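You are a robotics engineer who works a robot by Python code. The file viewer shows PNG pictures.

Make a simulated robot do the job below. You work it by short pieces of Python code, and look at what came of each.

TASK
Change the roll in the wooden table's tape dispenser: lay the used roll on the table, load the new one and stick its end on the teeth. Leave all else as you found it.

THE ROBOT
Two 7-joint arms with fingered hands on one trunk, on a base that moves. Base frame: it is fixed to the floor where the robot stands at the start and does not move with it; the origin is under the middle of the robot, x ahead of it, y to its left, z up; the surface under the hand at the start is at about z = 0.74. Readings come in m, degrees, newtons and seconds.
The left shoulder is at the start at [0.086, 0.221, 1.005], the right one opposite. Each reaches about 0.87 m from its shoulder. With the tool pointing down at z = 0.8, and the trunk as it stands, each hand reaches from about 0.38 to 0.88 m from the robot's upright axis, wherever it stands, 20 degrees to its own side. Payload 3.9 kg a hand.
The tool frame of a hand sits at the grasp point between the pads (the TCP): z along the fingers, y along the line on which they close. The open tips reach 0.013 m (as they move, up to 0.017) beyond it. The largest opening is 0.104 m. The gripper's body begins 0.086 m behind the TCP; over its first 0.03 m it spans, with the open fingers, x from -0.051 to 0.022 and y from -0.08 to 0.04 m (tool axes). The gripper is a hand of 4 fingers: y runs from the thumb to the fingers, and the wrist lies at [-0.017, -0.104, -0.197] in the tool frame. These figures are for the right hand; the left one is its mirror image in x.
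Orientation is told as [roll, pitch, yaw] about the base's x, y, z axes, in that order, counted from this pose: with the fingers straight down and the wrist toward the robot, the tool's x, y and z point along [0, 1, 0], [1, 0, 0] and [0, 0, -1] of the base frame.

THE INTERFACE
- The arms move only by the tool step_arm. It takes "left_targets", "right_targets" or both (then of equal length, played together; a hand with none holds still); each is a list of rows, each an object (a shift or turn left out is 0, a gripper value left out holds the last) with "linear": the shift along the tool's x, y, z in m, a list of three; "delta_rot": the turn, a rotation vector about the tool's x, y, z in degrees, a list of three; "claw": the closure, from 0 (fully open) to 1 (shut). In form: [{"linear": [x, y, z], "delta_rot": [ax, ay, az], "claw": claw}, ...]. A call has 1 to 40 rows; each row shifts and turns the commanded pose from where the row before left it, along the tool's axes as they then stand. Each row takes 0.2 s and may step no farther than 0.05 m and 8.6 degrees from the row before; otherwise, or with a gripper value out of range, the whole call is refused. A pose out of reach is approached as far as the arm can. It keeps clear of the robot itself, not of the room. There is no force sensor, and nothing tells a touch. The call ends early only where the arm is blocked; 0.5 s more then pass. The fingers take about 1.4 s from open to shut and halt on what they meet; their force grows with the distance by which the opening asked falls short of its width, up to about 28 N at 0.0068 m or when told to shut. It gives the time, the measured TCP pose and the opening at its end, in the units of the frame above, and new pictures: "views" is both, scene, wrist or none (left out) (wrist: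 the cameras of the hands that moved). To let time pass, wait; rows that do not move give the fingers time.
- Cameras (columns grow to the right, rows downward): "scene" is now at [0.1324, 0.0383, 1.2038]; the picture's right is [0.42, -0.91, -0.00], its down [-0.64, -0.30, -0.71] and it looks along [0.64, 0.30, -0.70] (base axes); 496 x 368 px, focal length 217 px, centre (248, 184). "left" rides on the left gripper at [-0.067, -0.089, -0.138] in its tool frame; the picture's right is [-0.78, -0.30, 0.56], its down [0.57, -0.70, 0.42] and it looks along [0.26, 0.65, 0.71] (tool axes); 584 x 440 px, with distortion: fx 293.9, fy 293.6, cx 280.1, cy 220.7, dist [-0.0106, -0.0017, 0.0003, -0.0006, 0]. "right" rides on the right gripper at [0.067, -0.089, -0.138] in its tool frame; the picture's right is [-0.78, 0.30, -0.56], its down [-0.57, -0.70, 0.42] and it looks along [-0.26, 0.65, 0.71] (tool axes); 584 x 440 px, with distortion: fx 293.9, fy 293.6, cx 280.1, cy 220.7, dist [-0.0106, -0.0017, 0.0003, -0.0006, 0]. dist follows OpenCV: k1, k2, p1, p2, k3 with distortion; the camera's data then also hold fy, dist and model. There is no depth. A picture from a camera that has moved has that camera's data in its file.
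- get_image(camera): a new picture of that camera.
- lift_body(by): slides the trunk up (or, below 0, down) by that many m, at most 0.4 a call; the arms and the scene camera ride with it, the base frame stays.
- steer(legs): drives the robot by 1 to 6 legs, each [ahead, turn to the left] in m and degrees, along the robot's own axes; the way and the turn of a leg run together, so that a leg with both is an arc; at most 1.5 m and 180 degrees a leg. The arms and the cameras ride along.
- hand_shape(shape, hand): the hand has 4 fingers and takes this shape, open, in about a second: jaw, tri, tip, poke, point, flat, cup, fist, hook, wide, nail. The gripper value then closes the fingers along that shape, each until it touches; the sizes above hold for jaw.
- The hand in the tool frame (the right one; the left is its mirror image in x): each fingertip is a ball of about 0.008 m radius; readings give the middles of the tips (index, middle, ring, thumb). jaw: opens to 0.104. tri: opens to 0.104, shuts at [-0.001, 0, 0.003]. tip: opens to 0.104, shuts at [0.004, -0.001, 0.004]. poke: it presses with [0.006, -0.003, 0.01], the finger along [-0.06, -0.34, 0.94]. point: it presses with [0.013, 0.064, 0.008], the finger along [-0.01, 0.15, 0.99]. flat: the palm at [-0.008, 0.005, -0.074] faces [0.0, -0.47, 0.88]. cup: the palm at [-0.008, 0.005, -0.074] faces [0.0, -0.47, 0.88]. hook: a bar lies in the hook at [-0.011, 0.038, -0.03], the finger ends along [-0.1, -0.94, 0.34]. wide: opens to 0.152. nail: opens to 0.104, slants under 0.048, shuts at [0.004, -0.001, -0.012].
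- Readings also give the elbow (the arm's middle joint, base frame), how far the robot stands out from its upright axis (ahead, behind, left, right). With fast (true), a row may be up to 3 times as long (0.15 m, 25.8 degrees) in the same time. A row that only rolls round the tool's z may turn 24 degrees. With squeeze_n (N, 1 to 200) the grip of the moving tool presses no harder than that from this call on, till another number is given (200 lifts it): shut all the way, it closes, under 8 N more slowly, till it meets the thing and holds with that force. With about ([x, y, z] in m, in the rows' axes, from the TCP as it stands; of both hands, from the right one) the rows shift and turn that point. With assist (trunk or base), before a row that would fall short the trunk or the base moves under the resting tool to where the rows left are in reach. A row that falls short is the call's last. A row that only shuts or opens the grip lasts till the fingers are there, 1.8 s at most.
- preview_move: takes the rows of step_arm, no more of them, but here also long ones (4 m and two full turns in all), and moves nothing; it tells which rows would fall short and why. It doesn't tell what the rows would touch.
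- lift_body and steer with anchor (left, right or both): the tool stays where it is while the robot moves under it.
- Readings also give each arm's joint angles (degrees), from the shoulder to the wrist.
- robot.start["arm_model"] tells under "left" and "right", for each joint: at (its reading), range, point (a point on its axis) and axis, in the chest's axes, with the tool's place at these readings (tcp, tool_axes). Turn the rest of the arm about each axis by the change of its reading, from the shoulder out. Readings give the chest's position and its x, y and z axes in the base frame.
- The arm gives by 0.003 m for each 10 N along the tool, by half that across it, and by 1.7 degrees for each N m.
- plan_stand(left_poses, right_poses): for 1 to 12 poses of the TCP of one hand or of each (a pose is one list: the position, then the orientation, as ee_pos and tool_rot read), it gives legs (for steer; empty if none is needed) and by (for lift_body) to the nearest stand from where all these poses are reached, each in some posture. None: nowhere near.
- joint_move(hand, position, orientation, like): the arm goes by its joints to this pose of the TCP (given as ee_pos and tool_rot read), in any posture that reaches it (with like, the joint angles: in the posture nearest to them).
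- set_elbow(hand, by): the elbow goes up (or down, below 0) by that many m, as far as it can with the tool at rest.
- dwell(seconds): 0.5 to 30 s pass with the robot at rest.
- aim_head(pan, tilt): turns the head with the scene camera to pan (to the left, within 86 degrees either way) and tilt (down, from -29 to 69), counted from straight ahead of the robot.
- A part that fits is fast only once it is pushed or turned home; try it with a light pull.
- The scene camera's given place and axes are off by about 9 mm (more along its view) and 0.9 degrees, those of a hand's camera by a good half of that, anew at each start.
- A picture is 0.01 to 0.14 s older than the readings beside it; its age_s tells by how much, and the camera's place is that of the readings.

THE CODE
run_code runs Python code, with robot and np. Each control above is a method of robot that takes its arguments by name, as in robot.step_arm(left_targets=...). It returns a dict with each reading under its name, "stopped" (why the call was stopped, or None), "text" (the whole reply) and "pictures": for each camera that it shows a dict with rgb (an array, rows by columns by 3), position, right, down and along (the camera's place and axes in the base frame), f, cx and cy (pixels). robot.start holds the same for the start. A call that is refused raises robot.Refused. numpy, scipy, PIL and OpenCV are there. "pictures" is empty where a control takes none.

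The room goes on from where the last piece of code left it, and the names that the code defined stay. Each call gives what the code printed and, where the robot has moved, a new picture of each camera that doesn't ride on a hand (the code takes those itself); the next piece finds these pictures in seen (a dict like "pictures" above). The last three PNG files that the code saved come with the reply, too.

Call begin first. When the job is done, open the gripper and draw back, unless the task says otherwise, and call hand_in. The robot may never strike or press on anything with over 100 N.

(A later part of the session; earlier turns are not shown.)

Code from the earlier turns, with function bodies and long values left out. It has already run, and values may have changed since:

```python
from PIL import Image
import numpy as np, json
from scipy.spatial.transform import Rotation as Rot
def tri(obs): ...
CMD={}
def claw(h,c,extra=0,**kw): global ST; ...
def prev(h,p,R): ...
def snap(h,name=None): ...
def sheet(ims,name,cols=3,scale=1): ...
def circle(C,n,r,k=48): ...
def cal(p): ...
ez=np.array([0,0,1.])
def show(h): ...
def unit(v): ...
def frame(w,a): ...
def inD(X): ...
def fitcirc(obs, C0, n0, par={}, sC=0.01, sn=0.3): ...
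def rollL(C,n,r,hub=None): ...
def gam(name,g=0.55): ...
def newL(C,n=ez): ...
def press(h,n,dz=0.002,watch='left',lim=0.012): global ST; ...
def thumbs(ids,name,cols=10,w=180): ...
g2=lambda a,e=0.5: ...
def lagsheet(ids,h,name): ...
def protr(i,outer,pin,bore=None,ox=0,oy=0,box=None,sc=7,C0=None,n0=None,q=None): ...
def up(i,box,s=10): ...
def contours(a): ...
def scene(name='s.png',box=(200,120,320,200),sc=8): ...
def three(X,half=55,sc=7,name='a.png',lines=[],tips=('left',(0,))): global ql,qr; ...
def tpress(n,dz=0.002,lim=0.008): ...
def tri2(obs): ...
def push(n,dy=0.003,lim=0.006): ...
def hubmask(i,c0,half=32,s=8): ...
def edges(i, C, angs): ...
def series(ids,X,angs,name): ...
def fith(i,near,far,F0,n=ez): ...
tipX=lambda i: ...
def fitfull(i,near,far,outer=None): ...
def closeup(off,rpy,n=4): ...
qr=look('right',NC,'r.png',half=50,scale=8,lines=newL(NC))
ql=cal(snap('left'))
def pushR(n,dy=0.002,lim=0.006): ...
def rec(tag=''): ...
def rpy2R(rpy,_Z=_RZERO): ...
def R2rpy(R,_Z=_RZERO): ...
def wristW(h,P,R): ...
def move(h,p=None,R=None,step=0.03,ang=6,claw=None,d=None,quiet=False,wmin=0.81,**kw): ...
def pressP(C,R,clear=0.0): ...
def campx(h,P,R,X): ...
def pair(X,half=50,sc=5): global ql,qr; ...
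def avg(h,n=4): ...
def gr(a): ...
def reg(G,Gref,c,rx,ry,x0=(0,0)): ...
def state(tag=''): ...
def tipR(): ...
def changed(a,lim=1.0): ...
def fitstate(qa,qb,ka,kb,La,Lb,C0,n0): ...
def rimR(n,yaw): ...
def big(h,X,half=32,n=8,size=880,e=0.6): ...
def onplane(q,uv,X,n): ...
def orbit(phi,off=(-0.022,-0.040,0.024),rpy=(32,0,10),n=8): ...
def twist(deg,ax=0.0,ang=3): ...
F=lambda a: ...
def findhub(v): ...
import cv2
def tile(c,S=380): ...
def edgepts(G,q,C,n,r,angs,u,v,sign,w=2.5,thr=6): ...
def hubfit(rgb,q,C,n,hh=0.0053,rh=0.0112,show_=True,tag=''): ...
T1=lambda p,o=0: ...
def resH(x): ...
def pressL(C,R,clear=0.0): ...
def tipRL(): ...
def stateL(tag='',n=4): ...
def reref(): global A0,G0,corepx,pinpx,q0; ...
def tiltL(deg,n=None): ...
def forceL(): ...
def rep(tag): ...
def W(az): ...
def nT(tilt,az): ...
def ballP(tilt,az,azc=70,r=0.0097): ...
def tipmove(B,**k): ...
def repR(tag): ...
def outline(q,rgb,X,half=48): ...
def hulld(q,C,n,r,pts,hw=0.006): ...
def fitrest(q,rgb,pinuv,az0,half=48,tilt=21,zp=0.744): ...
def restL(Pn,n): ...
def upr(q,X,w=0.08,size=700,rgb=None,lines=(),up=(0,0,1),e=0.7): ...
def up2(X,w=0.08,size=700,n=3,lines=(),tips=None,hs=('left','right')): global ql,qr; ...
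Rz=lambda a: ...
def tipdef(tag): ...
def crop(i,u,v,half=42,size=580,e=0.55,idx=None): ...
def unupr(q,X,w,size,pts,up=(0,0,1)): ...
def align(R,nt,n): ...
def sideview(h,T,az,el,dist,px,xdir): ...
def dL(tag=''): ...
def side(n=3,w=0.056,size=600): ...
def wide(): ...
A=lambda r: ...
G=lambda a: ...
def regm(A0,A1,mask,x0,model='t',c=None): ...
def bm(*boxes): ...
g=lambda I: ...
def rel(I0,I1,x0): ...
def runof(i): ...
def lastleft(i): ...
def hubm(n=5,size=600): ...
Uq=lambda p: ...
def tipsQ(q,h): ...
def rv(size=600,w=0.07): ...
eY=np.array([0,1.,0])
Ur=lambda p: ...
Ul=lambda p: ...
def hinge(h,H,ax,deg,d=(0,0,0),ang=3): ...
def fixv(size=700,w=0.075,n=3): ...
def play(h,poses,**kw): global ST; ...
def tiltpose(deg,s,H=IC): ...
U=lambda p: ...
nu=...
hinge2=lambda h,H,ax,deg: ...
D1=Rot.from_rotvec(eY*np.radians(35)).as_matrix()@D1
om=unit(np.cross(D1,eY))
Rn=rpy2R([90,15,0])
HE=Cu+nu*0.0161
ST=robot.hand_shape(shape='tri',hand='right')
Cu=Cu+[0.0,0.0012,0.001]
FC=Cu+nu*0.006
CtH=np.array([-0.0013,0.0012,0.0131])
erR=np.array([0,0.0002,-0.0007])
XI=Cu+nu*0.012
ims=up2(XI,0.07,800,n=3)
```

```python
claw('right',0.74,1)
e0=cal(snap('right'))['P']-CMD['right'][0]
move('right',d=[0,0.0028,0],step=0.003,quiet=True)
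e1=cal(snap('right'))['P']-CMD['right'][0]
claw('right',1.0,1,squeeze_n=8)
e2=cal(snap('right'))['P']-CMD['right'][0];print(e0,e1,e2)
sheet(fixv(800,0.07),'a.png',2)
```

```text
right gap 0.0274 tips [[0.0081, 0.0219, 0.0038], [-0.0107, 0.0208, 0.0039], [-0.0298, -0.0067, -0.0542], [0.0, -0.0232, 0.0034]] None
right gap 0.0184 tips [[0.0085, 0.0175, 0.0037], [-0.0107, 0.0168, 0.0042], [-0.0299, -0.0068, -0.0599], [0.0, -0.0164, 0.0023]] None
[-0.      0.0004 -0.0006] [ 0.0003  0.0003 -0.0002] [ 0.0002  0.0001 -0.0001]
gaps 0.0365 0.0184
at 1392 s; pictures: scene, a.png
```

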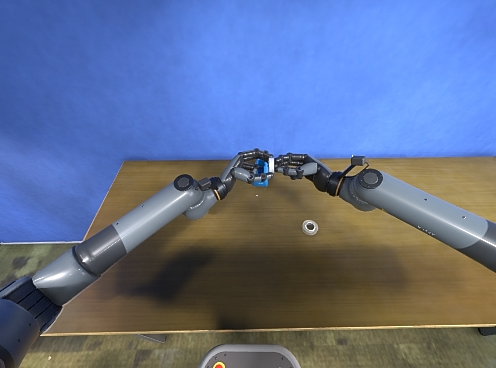

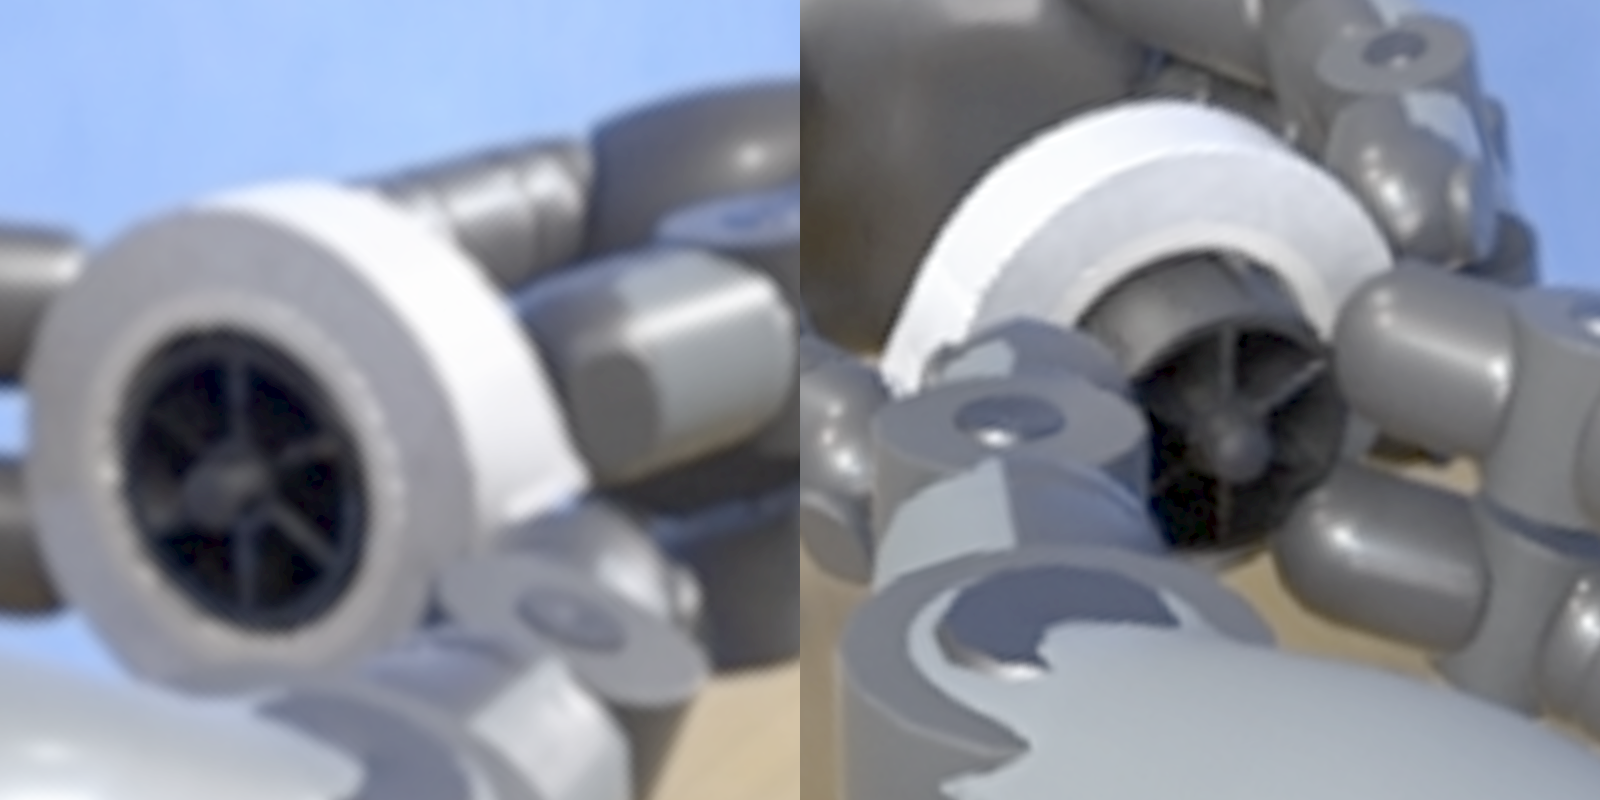

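```python
P0R,R0R=CMD['right'][0].copy(),CMD['right'][1].copy();HCc=Cu+nu*0.004
def tp(deg,s):
    Q=Rot.from_rotvec(-om*np.radians(deg)).as_matrix();return HCc+Q@(P0R-HCc)-eY*s,Q@R0R
play('right',[tp(2.5,0.001),tp(4.5,0.0022),tp(1.5,0.0032),tp(4,0.0045),tp(2,0.005)])
sheet(fixv(800,0.07),'a.png',2);print(ST['right_fingertips'])
```

```text
gaps 0.0374 0.0144
[[0.0081, 0.0133, 0.0036], [-0.011, 0.0146, 0.0035], [-0.0296, -0.0065, -0.0576], [-0.0004, -0.0132, 0.0015]]
at 1394 s; pictures: scene, a.png
```

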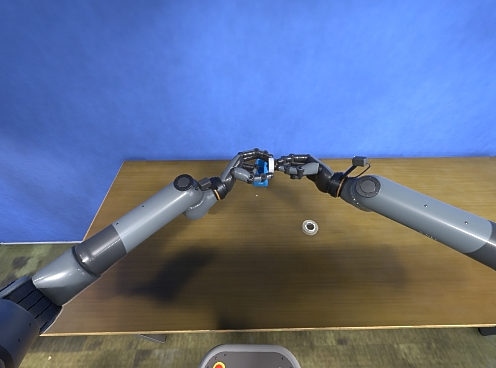

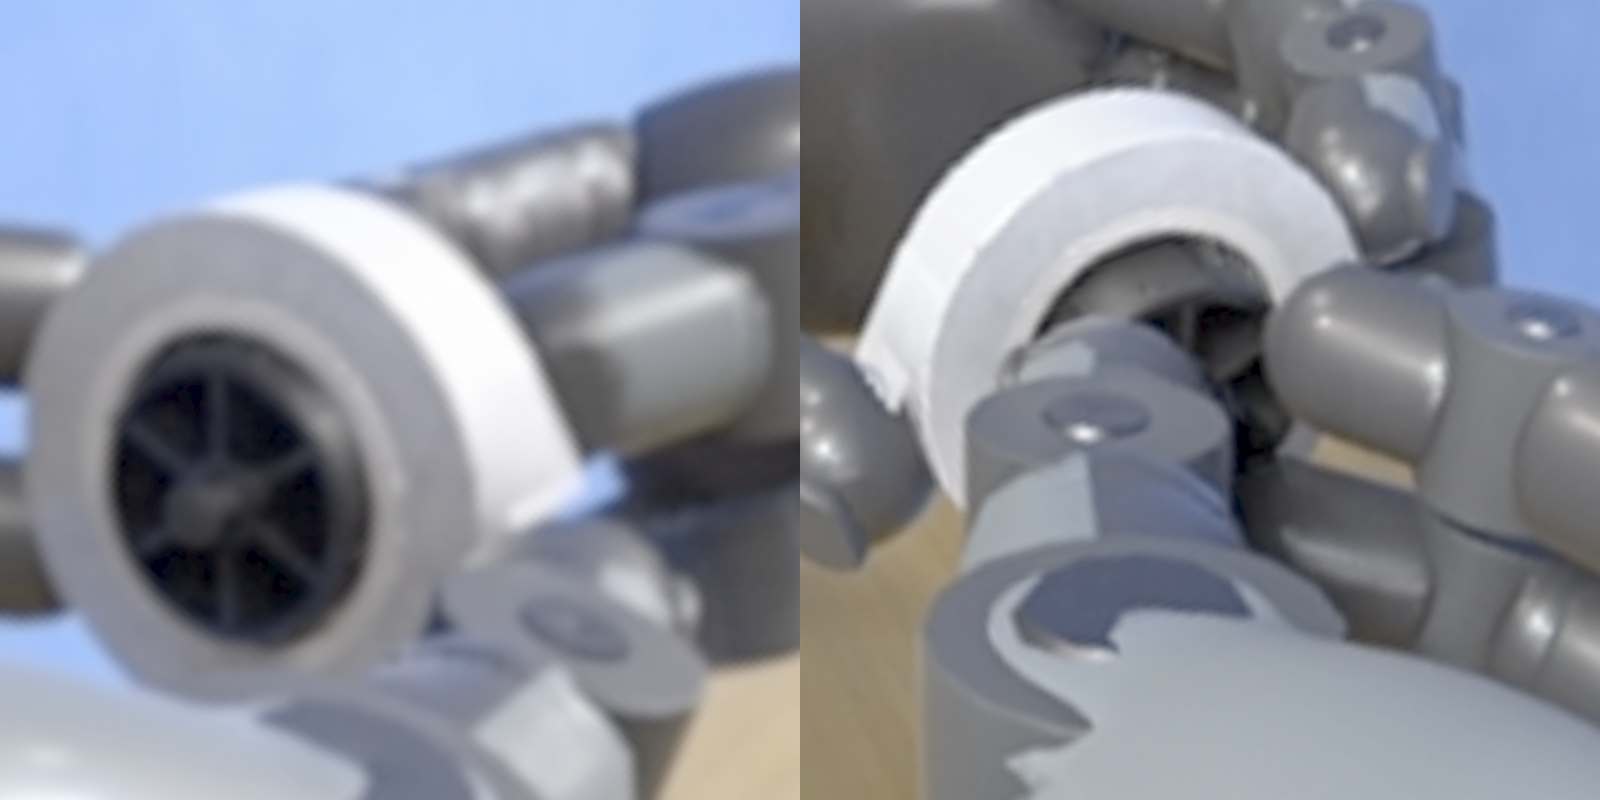

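```python
print({h:(np.round(CMD[h][0],4),np.round(R2rpy(CMD[h][1]),1)) for h in CMD} if isinstance(CMD['left'],(list,tuple)) else CMD)
```

```text
{'left': (array([ 0.695 , -0.0479,  0.9437]), array([-90., -10.,   0.])), 'right': (array([ 0.6958, -0.0813,  0.9454]), array([89.5, 15. , -2.1]))}
at 1394 s; pictures: none, as the robot has not moved
```

```python
claw('right',0.62)
move('right',d=[0,-0.02,0],step=0.005)
ims=up2(Cu,0.08,700,4)
sheet(ims,'a.png',2)
Image.fromarray(np.hstack([ql['rgb'],qr['rgb']])).save('b.png')
show('left')
```

```text
right gap 0.0393 tips [[0.0092, 0.0284, 0.0043], [-0.0111, 0.0283, 0.0041], [-0.0301, -0.0071, -0.0535], [0.0001, -0.0283, 0.0038]] None
right pos [ 0.6954 -0.0993  0.9466] rpy [89.2 15.1 -2.2] gap 0.0395 err mm [-0.4  2.   1.2] deg 0.28 q [19.5, 67.1, -35.0, 116.2, 120.2, -10.9, 45.2] elbow [0.294, -0.4782, 1.0426] chest z 1.1515 
left pos [ 0.6985 -0.0501  0.9402] rpy [-89.6  -9.8  -0.2] gap 0.0376 err mm [ 3.5 -2.2 -3.5] deg 0.46 q [24.1, 39.8, -39.0, 105.5, 130.7, -6.4, -1.8] elbow [0.339, 0.3835, 0.9524] chest z 1.1515
at 1396 s; pictures: scene, a.png, b.png
```

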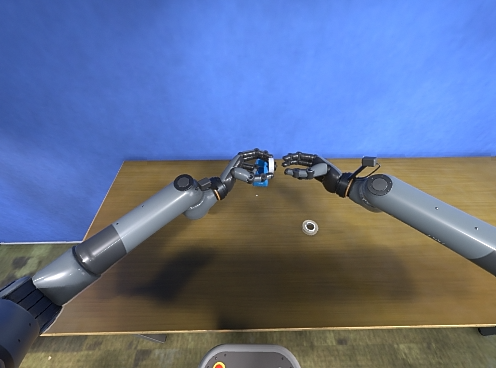

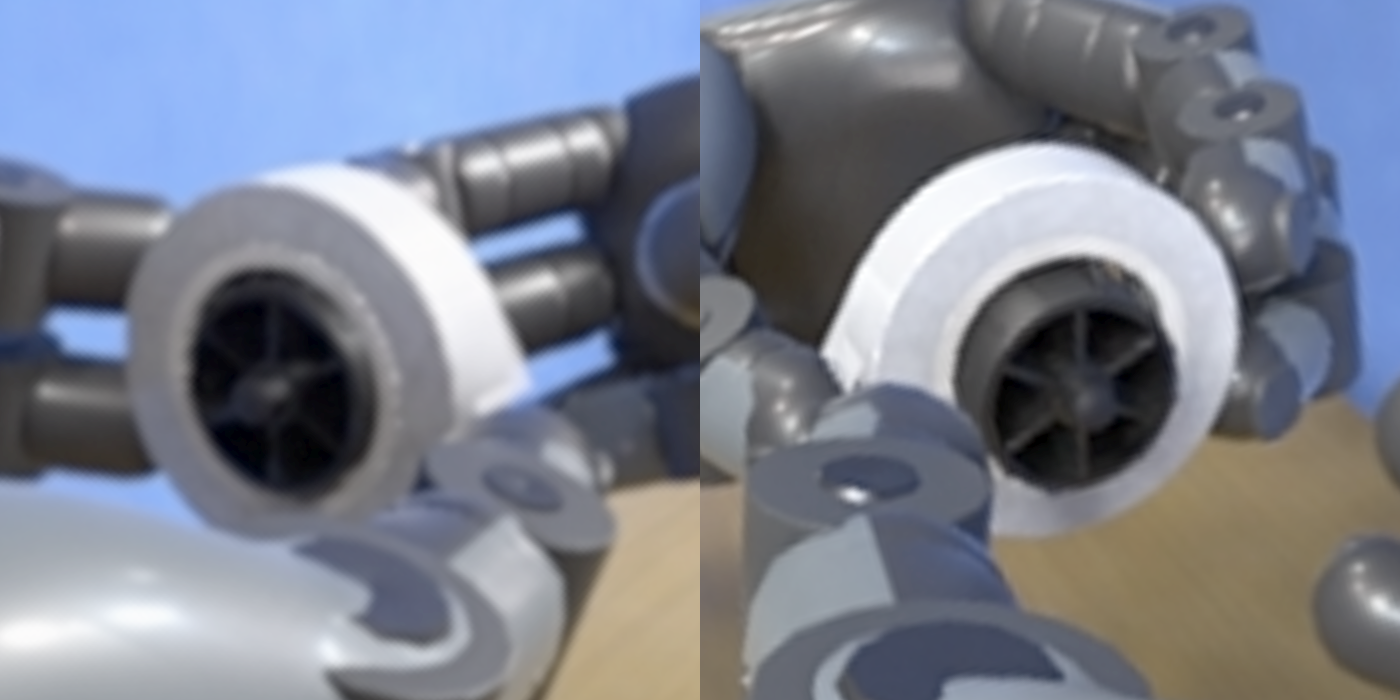

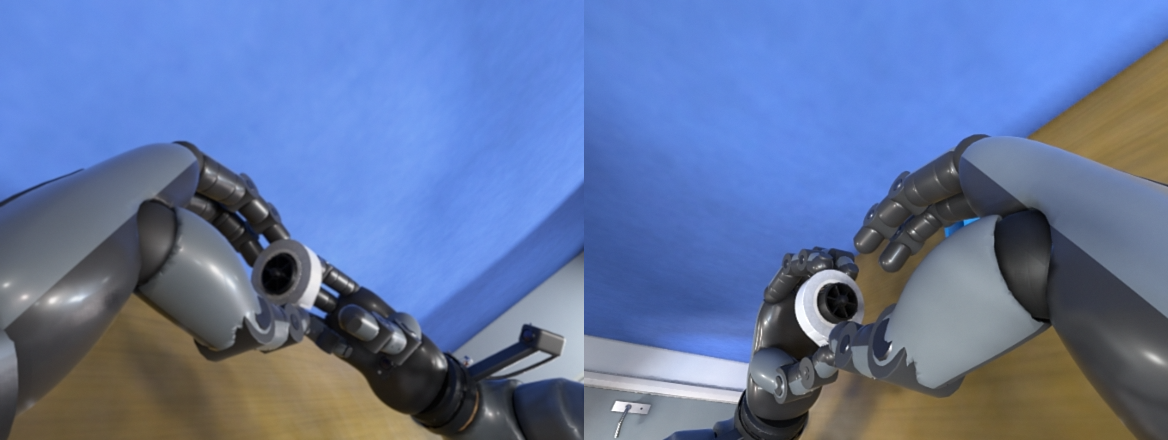

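```python
ks=[k for k,v in globals().items() if not k.startswith('_') and isinstance(v,np.ndarray) and v.size<=4]
print({k:np.round(globals()[k],4).tolist() for k in ks if k.isupper() or 'ail' in k or 'tip' in k.lower()})
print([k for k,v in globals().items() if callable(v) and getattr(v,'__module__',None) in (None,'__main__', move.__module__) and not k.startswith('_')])
print(ST['left_fingertips'])
T=np.array(ST['left_fingertips'])[[0,1,3]]
def circ3(T):
    A=2*(T[1:,:2]-T[0,:2]);b=(T[1:,:2]**2).sum(1)-(T[0,:2]**2).sum();c=np.linalg.solve(A,b);return c,np.linalg.norm(T[0,:2]-c)
c,r=circ3(T);print(c,r)
a,ql=avg('left',5)
ims=[]
for z in (0.004,0.007,0.010):
    C=ql['P']+ql['R']@np.array([c[0],c[1],z]);n=ql['R'][:,2]
    ims.append(upr(ql,ql['P'],0.08,600,a,rollL(C,n,0.0223)+[(circle(C-n*0.006,n,0.0128),'yellow')]))
sheet(ims,'a.png',3)
```

```text
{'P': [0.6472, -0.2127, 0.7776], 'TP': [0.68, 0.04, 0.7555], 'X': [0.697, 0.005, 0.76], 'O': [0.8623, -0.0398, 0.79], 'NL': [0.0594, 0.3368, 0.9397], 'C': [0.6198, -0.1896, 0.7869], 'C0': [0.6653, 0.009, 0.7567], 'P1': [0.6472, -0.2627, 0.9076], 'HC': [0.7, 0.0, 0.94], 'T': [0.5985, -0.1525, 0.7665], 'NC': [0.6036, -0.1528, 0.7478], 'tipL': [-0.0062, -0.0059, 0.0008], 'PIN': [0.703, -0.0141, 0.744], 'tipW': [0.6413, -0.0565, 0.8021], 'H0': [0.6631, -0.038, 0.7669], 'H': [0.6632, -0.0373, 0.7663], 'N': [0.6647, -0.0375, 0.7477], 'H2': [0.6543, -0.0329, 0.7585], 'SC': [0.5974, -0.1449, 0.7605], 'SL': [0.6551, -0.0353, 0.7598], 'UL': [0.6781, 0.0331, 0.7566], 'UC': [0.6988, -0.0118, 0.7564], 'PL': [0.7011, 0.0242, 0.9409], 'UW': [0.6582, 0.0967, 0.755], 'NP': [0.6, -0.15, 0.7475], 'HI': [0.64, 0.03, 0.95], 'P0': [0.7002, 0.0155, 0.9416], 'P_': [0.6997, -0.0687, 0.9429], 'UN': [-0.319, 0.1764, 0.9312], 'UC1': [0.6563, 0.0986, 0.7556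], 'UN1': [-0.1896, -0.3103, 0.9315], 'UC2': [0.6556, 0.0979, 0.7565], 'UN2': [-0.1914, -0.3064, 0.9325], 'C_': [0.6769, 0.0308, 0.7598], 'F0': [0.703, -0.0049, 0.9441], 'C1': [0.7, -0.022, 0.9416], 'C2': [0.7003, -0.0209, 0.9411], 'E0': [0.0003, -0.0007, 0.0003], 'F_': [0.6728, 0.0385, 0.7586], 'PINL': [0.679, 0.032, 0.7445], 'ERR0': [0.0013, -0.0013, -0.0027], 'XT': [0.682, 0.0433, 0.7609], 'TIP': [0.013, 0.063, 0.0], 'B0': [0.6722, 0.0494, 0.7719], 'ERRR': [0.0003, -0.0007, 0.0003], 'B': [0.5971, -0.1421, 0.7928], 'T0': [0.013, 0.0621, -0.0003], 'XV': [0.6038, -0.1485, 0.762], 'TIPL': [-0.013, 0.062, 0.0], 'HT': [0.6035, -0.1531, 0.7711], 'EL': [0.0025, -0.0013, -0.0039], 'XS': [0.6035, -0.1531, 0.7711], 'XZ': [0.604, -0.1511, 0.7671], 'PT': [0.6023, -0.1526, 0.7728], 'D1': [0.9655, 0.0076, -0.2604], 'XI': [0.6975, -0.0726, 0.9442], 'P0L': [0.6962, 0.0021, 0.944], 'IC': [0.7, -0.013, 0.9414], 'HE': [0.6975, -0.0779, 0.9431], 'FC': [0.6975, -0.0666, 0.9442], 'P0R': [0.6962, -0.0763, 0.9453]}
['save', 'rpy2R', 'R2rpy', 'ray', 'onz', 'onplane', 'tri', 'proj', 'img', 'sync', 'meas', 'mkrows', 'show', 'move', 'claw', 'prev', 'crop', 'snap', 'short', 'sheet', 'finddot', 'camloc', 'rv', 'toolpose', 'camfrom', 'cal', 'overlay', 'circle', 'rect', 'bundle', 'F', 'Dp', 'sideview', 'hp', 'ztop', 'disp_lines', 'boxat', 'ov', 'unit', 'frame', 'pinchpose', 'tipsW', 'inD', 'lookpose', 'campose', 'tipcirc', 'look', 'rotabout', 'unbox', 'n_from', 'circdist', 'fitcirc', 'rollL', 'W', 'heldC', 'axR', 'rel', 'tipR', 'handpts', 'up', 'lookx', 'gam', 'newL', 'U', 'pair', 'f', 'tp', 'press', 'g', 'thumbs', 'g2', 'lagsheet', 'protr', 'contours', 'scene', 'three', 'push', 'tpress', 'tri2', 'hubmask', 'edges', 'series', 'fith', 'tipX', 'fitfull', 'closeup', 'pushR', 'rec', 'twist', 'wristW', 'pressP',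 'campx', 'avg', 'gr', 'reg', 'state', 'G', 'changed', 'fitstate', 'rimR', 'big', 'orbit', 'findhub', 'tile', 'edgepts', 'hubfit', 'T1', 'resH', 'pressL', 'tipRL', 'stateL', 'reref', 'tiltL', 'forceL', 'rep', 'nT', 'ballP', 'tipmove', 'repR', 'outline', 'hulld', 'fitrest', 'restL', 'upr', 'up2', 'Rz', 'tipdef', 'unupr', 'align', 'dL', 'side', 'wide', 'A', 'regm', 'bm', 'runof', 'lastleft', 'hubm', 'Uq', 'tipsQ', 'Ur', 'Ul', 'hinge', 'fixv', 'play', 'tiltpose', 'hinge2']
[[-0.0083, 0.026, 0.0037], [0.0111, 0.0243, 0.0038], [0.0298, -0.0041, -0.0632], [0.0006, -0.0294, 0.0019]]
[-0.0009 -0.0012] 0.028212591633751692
at 1396 s; pictures: a.png
```

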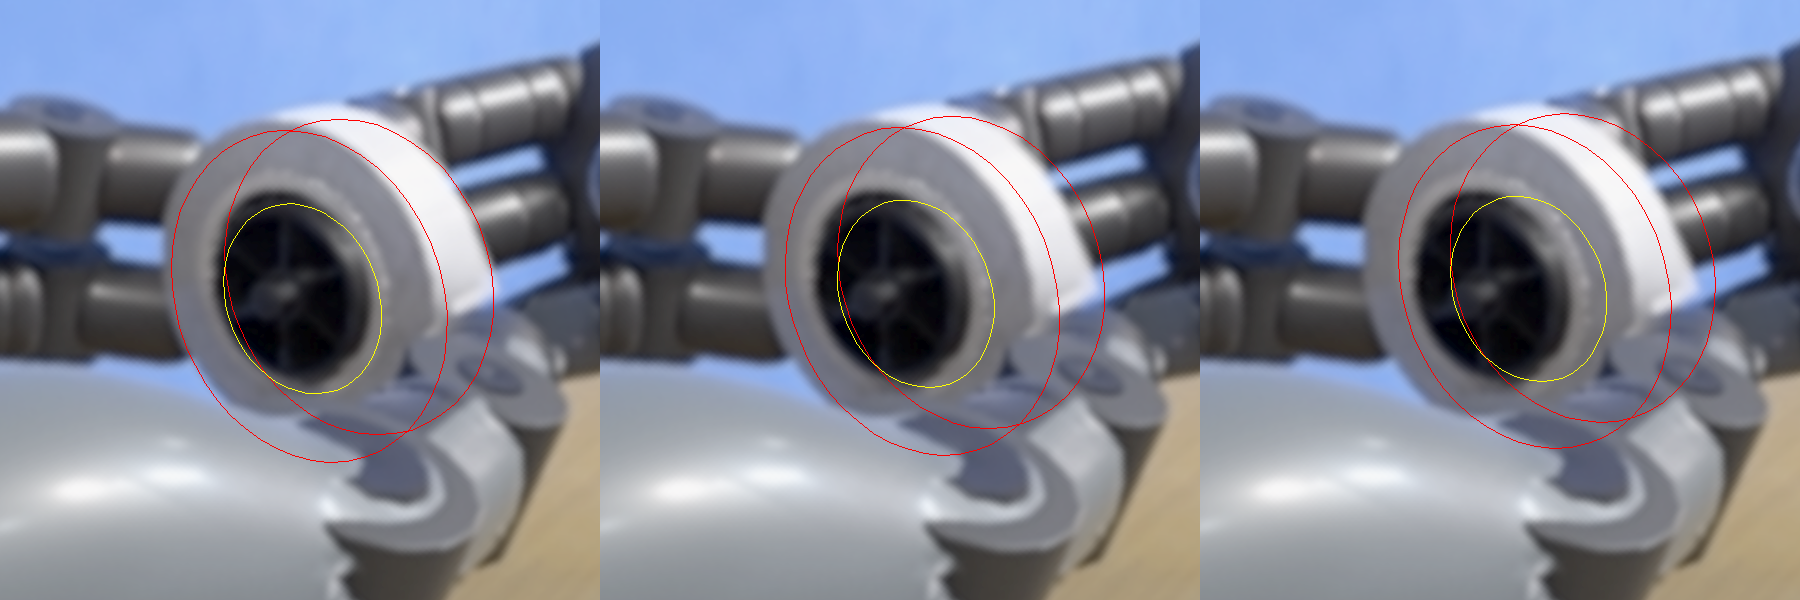

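```python
a,qA=avg('right',4);aA=a
move('right',d=[0,-0.04,0],step=0.02)
ST=robot.hand_shape(shape='point',hand='right');print(ST['right_fingertips'])
claw('right',0.0)
TIPR=np.array([0.013,0.062,0.0])
fa=np.array([0,np.sin(np.radians(28)),np.cos(np.radians(28))]);fd=np.array([0,fa[2],-fa[1]])
D1=unit(np.array([0.966,0,-0.26]));om=np.cross(D1,eY)
RP=frame(D1,eY)@frame(fd,fa).T
print(R2rpy(RP))
HEe=np.array([0.6975,-0.072,0.944])
Bp=HEe+D1*0.0085-eY*(0.0094+0.03)
print(prev('right',Bp-RP@TIPR,RP))
```

```text
right pos [ 0.6944 -0.1408  0.9462] rpy [89.2 15.1 -2.2] gap 0.0395 err mm [-1.4  0.5  0.8] deg 0.28 q [10.9, 64.5, -22.8, 113.3, 124.1, -20.6, 39.0] elbow [0.2684, -0.4775, 1.0277] chest z 1.1515 
[[0.0132, 0.0629, -0.0001], [-0.0106, -0.0069, -0.0498], [-0.0302, -0.0105, -0.057], [0.0211, 0.0322, -0.0259]]
right gap 0.0961 tips [[0.0132, 0.0629, -0.0001], [-0.0112, -0.0078, -0.0568], [-0.0303, -0.0095, -0.0612], [0.0193, 0.0297, -0.0262]] None
[97.2017 13.2664 28.8386]
every row is in reach
right fingertips at the last pose, as now bent (base frame): [[0.707, -0.11, 0.941], [0.666, -0.193, 0.927], [0.661, -0.199, 0.909], [0.692, -0.149, 0.951]]
{'stopped': None, 'text': 'every row is in reach\nright fingertips at the last pose, as now bent (base frame): [[0.707, -0.11, 0.941], [0.666, -0.193, 0.927], [0.661, -0.199, 0.909], [0.692, -0.149, 0.951]]', 'every row is in reach': '', 'right fingertips at the last pose, as now bent (base frame)': [[0.707, -0.11, 0.941], [0.666, -0.193, 0.927], [0.661, -0.199, 0.909], [0.692, -0.149, 0.951]], 'pictures': {}}
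at 1399 s; pictures: scene
```

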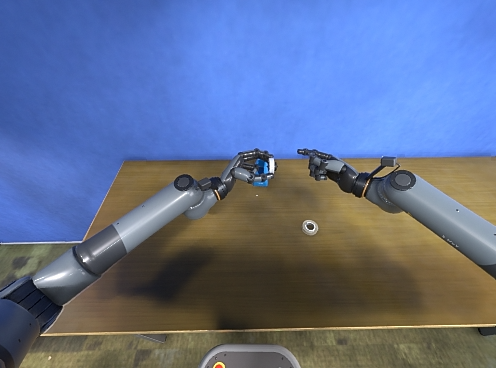

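```python
move('right',Bp-RP@TIPR,RP,step=0.015,ang=5)
ims=up2(HEe-eY*0.005,0.10,700,4,lines=rollL(Cu+eY*0.002,-eY,0.0223))
sheet(ims,'a.png',2);qB=qr;aB,_=avg('right',4)
Image.fromarray(np.hstack([ql['rgb'],qr['rgb']])).save('b.png')
```

```text
right pos [ 0.649  -0.1396  0.9422] rpy [97.5 13.4 29.1] gap 0.0961 err mm [-0.5  0.9 -1.3] deg 0.37 q [17.0, 49.6, -15.7, 91.7, 137.5, -65.4, 21.5] elbow [0.3056, -0.4332, 0.9774] chest z 1.1522
at 1401 s; pictures: scene, a.png, b.png
```

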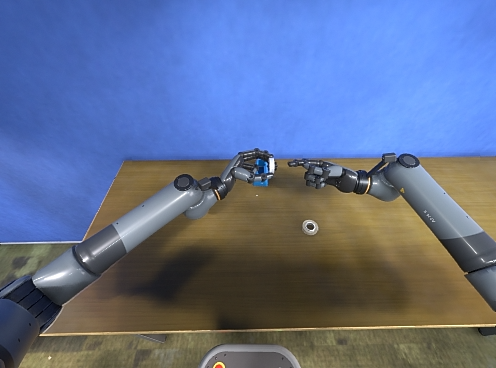

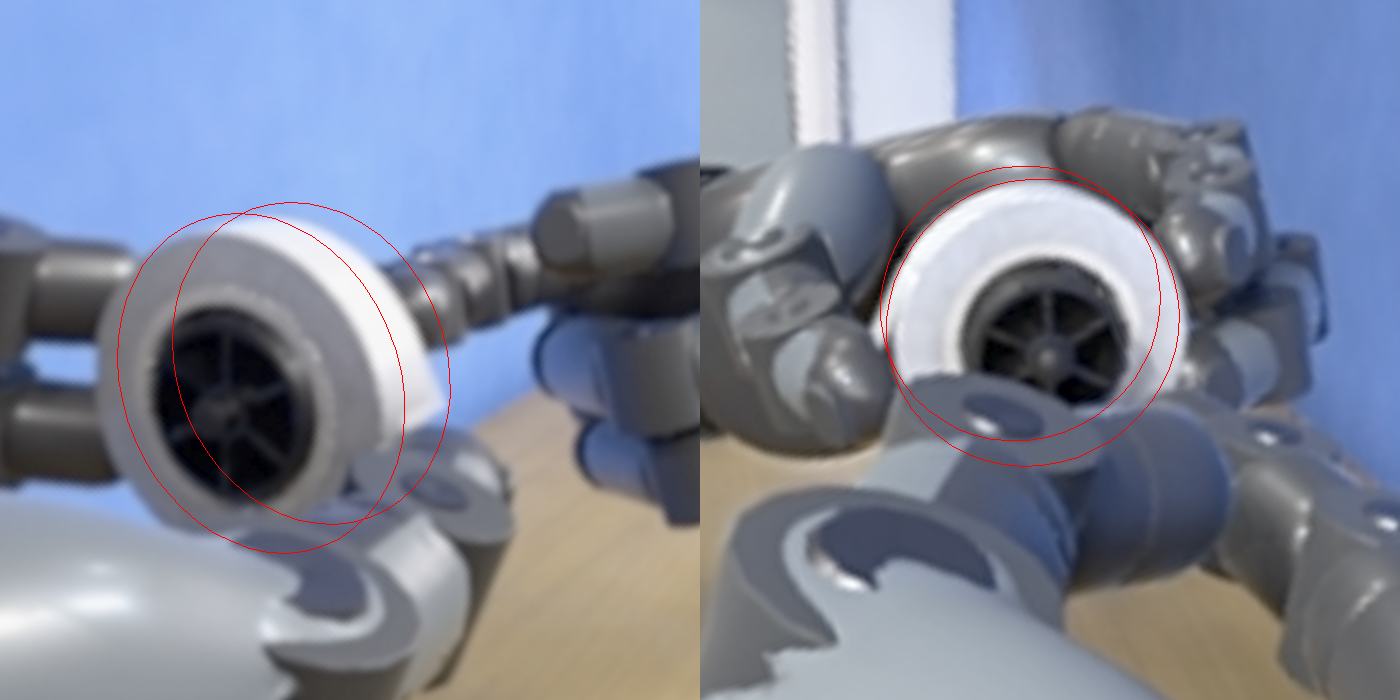

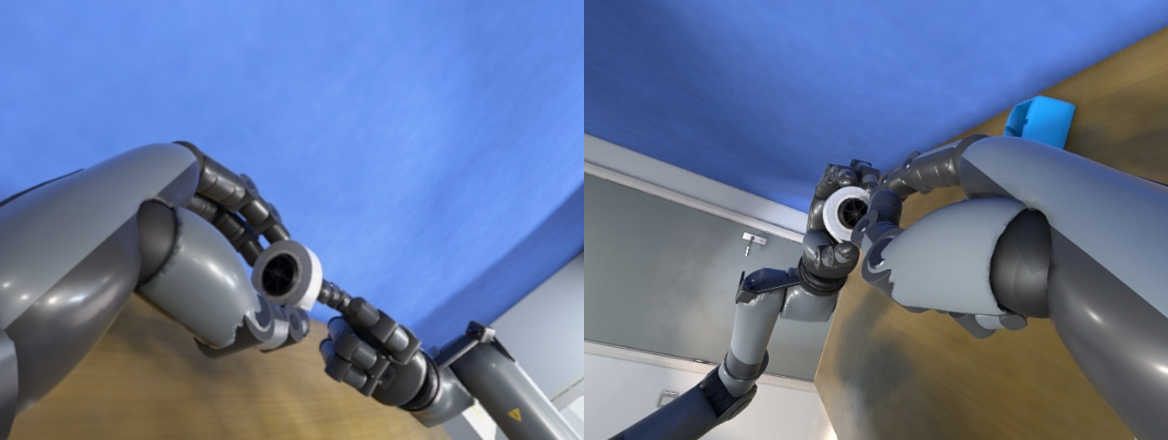

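```python
ims=[upr(qA,HEe,0.05,750,aA,e=0.45),upr(qB,HEe,0.05,750,aB,e=0.45)]
sheet(ims,'a.png',2)
```

```text
at 1401 s; pictures: a.png
```

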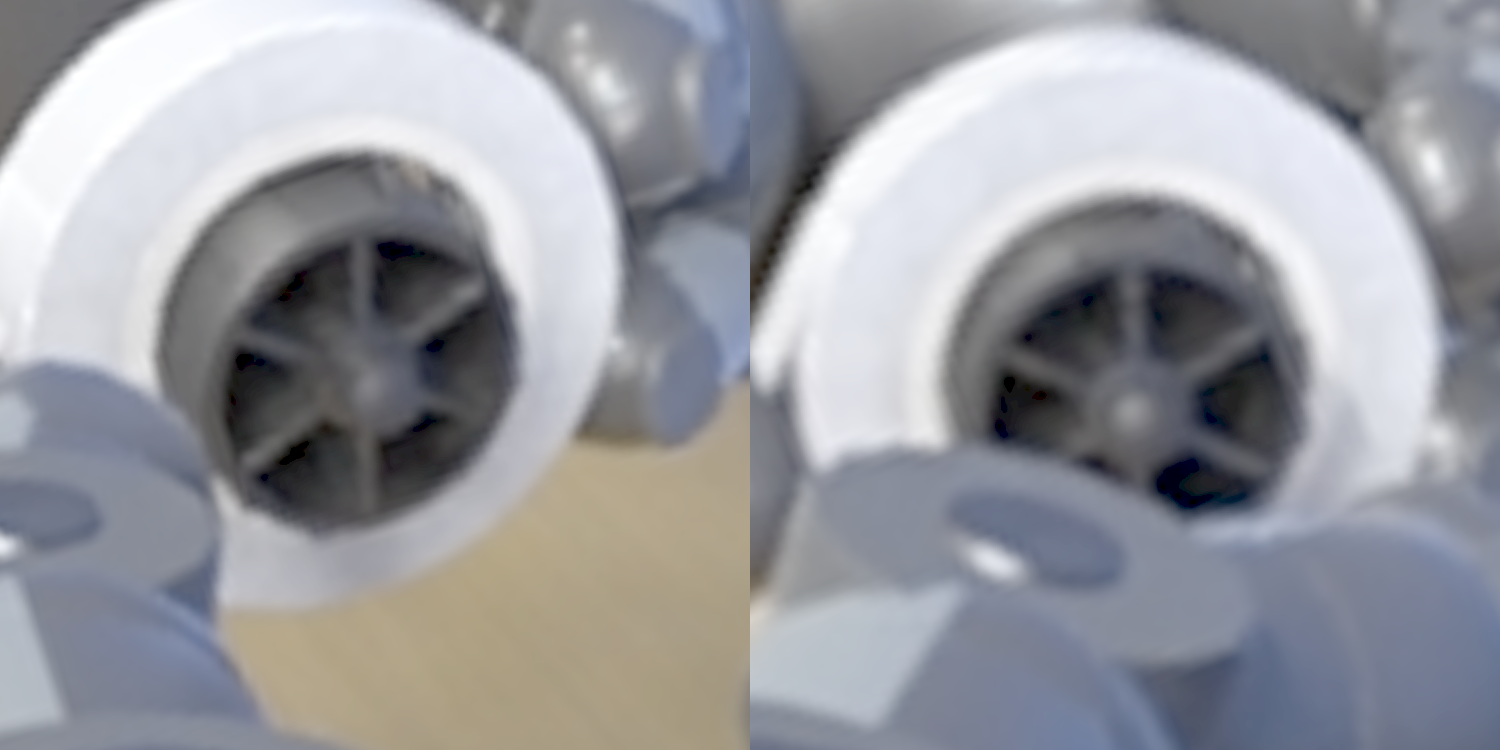

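```python
uA=unupr(qA,HEe,0.05,750,[(364,379)])[0];uB=unupr(qB,HEe,0.05,750,[(385,408)])[0]
X,res=tri([(qA,*uA),(qB,*uB)]);print(X,res)
oA=unupr(qA,HEe,0.05,750,[(620,270),(605,170),(540,70),(390,15),(220,70),(100,170),(35,320),(590,400),(500,520),(400,590),(280,608)])
iA=unupr(qA,HEe,0.05,750,[(160,350),(190,250),(260,185),(360,152),(450,185),(490,250)])
oB=unupr(qB,HEe,0.05,750,[(690,360),(675,260),(610,145),(500,60),(380,40),(230,90),(100,220),(52,350),(60,450),(670,470)])
iB=unupr(qB,HEe,0.05,750,[(200,400),(220,310),(290,230),(390,198),(480,235),(540,310),(560,390)])
Cf,nf,par=fitcirc([(qA,oA,0,'r'),(qA,iA,0,'ri'),(qB,oB,0,'r'),(qB,iB,0,'ri'),(qA,np.array([uA]),'p',0),(qB,np.array([uB]),'p',0)],Cu-eY*0.004,-eY,{'r':0.0223,'ri':0.0128,'p':0.007})
print(Cf+nf*par['p'])
```

```text
[ 0.6997 -0.0645  0.9396] [0.0002, 0.0002]
C [ 0.7004 -0.0571  0.94  ] n [ 0.0156 -0.9998 -0.0099] {'r': 0.0233, 'ri': 0.0132, 'p': 0.0072} rms px 0.58 sd mm [0.2 0.7 0.3] deg [1.3 1.2]
[ 0.7006 -0.0643  0.9399]
at 1401 s; pictures: none, as the robot has not moved
```

```python
AX=np.array([0.6985,-0.0666,0.9402])
def ballR():
    q=cal(snap('right'));return q['P']+q['R']@np.array(ST['right_fingertips'][0])
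def relB(B): d=B-AX;return np.round(np.array([d@D1,d@om,d[1]])*1000,1)
print(relB(ballR()))
Bt=AX+D1*0.0085-eY*(0.0094+0.005)
move('right',d=Bt-ballR(),step=0.008)
print(relB(ballR()))
move('right',d=Bt-ballR(),step=0.008)
B0r=ballR();print(relB(B0r));Pc0=CMD['right'][0].copy()
aL0,QL1=avg('left',4);PL0=QL1['P'].copy()
XL=PL0+QL1['R']@np.array([0,0,-0.004])
a,qr=avg('right',3)
sheet([upr(QL1,XL,0.06,700,aL0,e=0.5),upr(qr,AX,0.08,700,a)],'a.png',2)
```

```text
[  7.1   3.4 -43.7]
right pos [ 0.6504 -0.1101  0.9388] rpy [97.4 13.4 29.1] gap 0.0961 err mm [ 0.4  1.1 -1. ] deg 0.32 q [18.4, 48.2, -19.0, 93.1, 136.3, -61.6, 21.8] elbow [0.3089, -0.4252, 0.9745] chest z 1.1518 
[  9.3   0.  -14.2]
right pos [ 0.6501 -0.1103  0.9407] rpy [97.2 13.4 29. ] gap 0.0961 err mm [0.9 1.1 0.7] deg 0.21 q [18.2, 48.4, -18.9, 93.3, 136.3, -61.5, 21.9] elbow [0.3155, -0.4264, 0.9728] chest z 1.1518 
[  8.1   0.7 -15.3]
at 1403 s; pictures: scene, a.png
```

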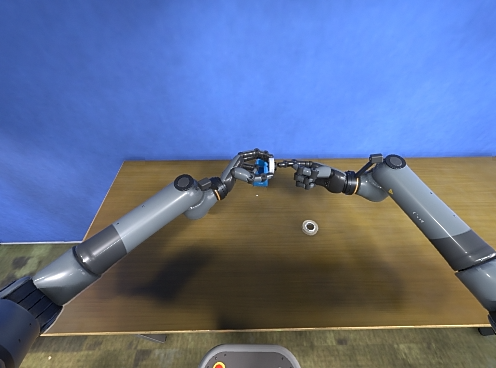

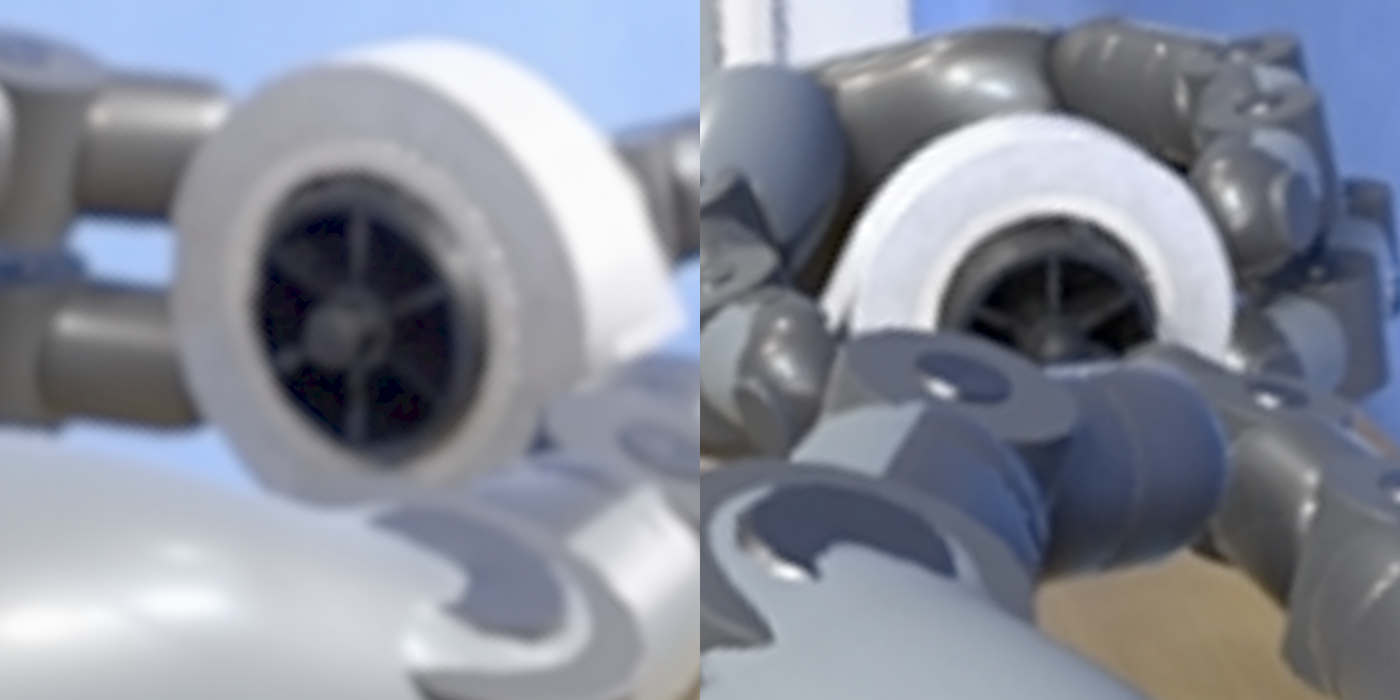

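```python
def rectL(a): return cv2.cvtColor(upr(QL1,XL,0.06,350,a,e=0.5),cv2.COLOR_RGB2GRAY).astype(np.float32)
REF=rectL(aL0)
def axpx(d=0.001):
    dd=unit(XL-QL1['position']);r=unit(np.cross(dd,ez));u=np.cross(r,dd);v=eY*d
    return np.array([v@r,-v@u])/0.06*350
AXP=axpx();print(AXP)
yy,xx=np.mgrid[:350,:350]
MH=((xx-178)**2+(yy-167)**2<42**2)
rr=np.sqrt(((xx-188)/0.92)**2+(yy-150)**2)
MR=(rr>88)&(rr<135)&(yy<170)&(xx<290)&(xx>95)&(yy<110)
def shift(I,M,ref=None,rng=np.arange(-6,14,0.1)):
    ref=REF if ref is None else ref
    best=[]
    for s in rng:
        J=cv2.warpAffine(I,np.array([[1,0,-AXP[0]*s],[0,1,-AXP[1]*s]],np.float32),(350,350))
        best.append(np.corrcoef(J[M],ref[M])[0,1])
    i=int(np.argmax(best));return round(float(rng[i]),1),round(best[i],2)
LOG=[]
def chk(tag=''):
    a,q=avg('left',3);I=rectL(a);LOG.append(upr(QL1,XL,0.06,450,a,e=0.5))
    B=ballR();dc=CMD['right'][0]-Pc0
    print(tag,'cmd dy %.1f'%(dc[1]*1000),'ball',relB(B),'lag %.1f'%((dc[1]-(B-B0r)[1])*1000),'left moved',np.round((q['P']-PL0)*1000,1),'hub',shift(I,MH),'roll',shift(I,MR),'gap',ST['left_finger_gap'])
    return shift(I,MH)[0],shift(I,MR)[0],(q['P']-PL0)[1]*1000
chk()
for i in range(4):
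    move('right',d=eY*0.002,quiet=True);h,r_,l=chk()
    if r_>1.5 or l>2.5: break
sheet(LOG,'a.png',3)
```

```text
[-3.4806  1.3605]
 cmd dy 0.0 ball [  8.1   0.7 -15.3] lag 0.0 left moved [0. 0. 0.] hub (-0.1, np.float64(0.98)) roll (-0.0, np.float64(1.0)) gap 0.0365
 cmd dy 2.0 ball [  8.2   0.4 -12.7] lag -0.6 left moved [ 0.   0.1 -0. ] hub (-0.1, np.float64(0.98)) roll (-0.0, np.float64(1.0)) gap 0.0365
 cmd dy 4.0 ball [  8.    0.4 -10.7] lag -0.6 left moved [ 0.1  0.1 -0. ] hub (0.1, np.float64(0.98)) roll (-0.0, np.float64(1.0)) gap 0.0365
 cmd dy 6.0 ball [  8.1   0.5 -10.2] lag 0.9 left moved [0.2 0.3 0.1] hub (0.2, np.float64(0.96)) roll (0.1, np.float64(1.0)) gap 0.0368
 cmd dy 8.0 ball [ 7.9 -0.5 -7.9] lag 0.6 left moved [-0.3  0.5 -0.2] hub (0.4, np.float64(0.92)) roll (-0.1, np.float64(1.0)) gap 0.0363
at 1405 s; pictures: scene, a.png
```

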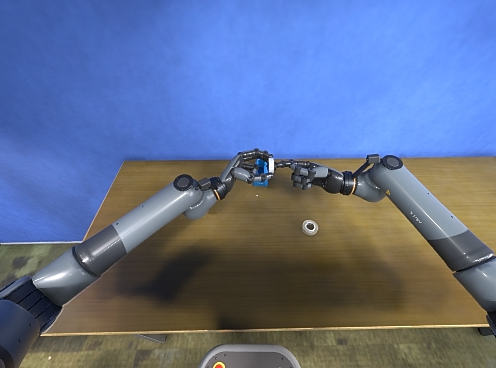

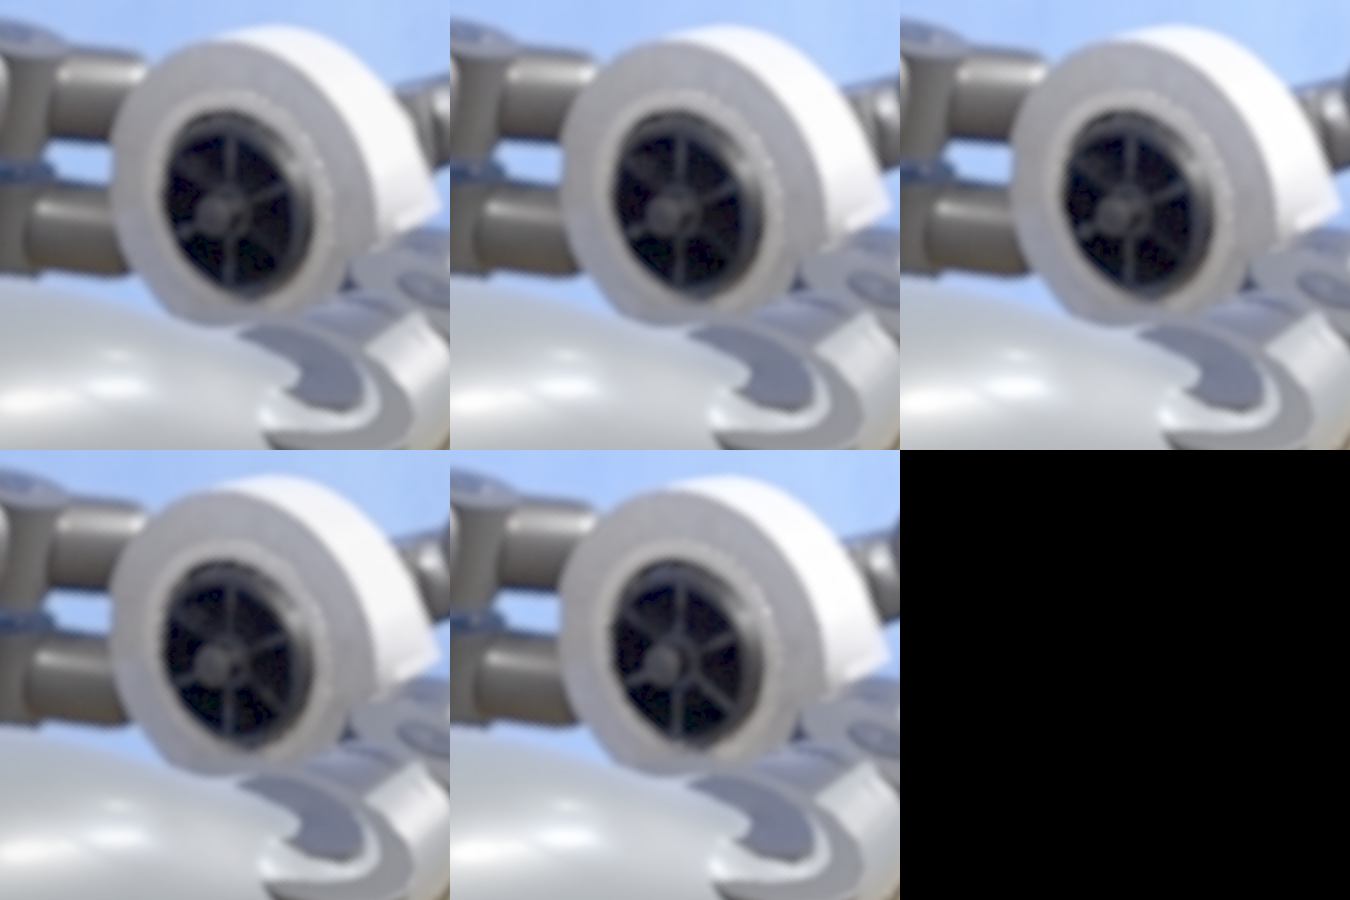

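```python
LOG=[]
for i in range(4):
    move('right',d=eY*0.0015,quiet=True);h,r_,l=chk()
    if abs(r_)>1.2 or l>2.2: break
sheet(LOG,'a.png',3)
```

```text
cmd dy 9.5 ball [ 8.3 -0.4 -7. ] lag 1.1 left moved [ 0.   1.  -0.3] hub (0.4, np.float64(0.81)) roll (-0.0, np.float64(1.0)) gap 0.0374
 cmd dy 11.0 ball [ 8.2 -0.5 -4. ] lag -0.3 left moved [-0.5  2.6  0.2] hub (0.9, np.float64(0.9)) roll (0.1, np.float64(1.0)) gap 0.0374
at 1406 s; pictures: scene, a.png
```

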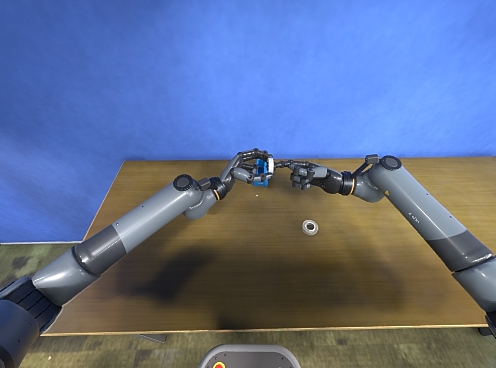

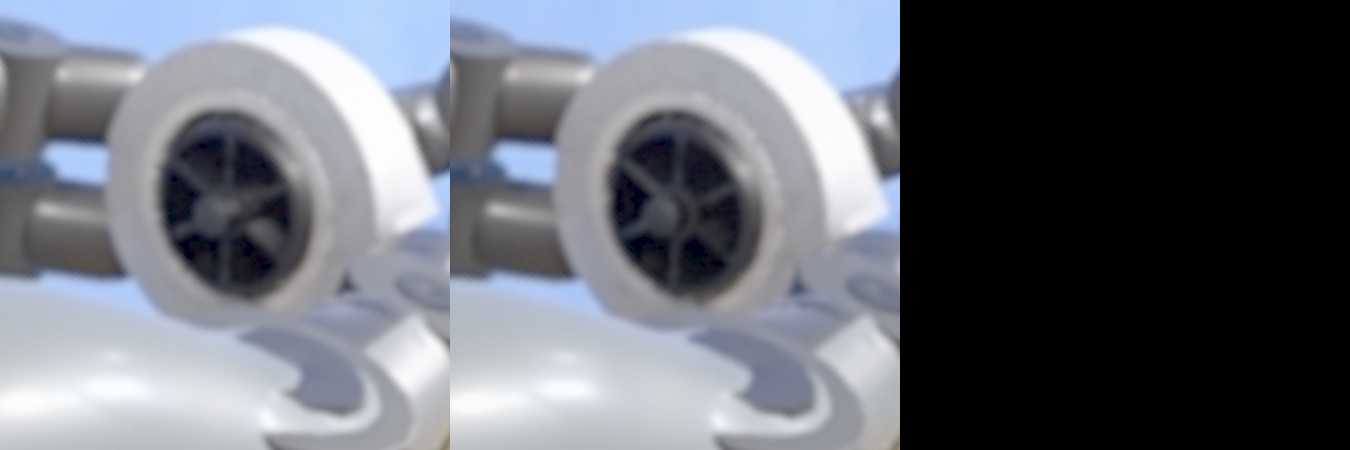

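```python
LOG=[]
move('right',d=-eY*0.005,quiet=True);chk('back')
move('right',d=D1*0.0023,quiet=True);chk('out')
for i in range(4):
    move('right',d=eY*0.0015,quiet=True);h,r_,l=chk()
    if abs(r_)>1.2 or l>2.2: break
sheet(LOG,'a.png',3)
```

```text
back cmd dy 6.0 ball [ 7.7 -0.5 -8.5] lag -0.9 left moved [-0.5 -0.3 -0.2] hub (0.7, np.float64(0.9)) roll (0.4, np.float64(1.0)) gap 0.0375
out cmd dy 6.0 ball [ 9.1 -0.1 -8.2] lag -1.2 left moved [-0.3 -0.2 -0.2] hub (0.5, np.float64(0.92)) roll (0.3, np.float64(1.0)) gap 0.0372
 cmd dy 7.5 ball [10.   0.1 -8.2] lag 0.4 left moved [ 0.1  1.  -0.7] hub (0.4, np.float64(0.94)) roll (-0.4, np.float64(1.0)) gap 0.0372
 cmd dy 9.0 ball [11.   0.1 -6.1] lag -0.2 left moved [ 0.   1.1 -0.5] hub (0.5, np.float64(0.86)) roll (-0.5, np.float64(0.99)) gap 0.0367
 cmd dy 10.5 ball [10.5  0.1 -5.4] lag 0.5 left moved [-0.   1.4 -0.5] hub (1.0, np.float64(0.91)) roll (-0.1, np.float64(0.99)) gap 0.0372
 cmd dy 12.0 ball [ 9.7  0.3 -4.6] lag 1.3 left moved [ 0.2  2.5 -0.4] hub (0.7, np.float64(0.79)) roll (-0.2, np.float64(0.99)) gap 0.0373
at 1410 s; pictures: scene, a.png
```

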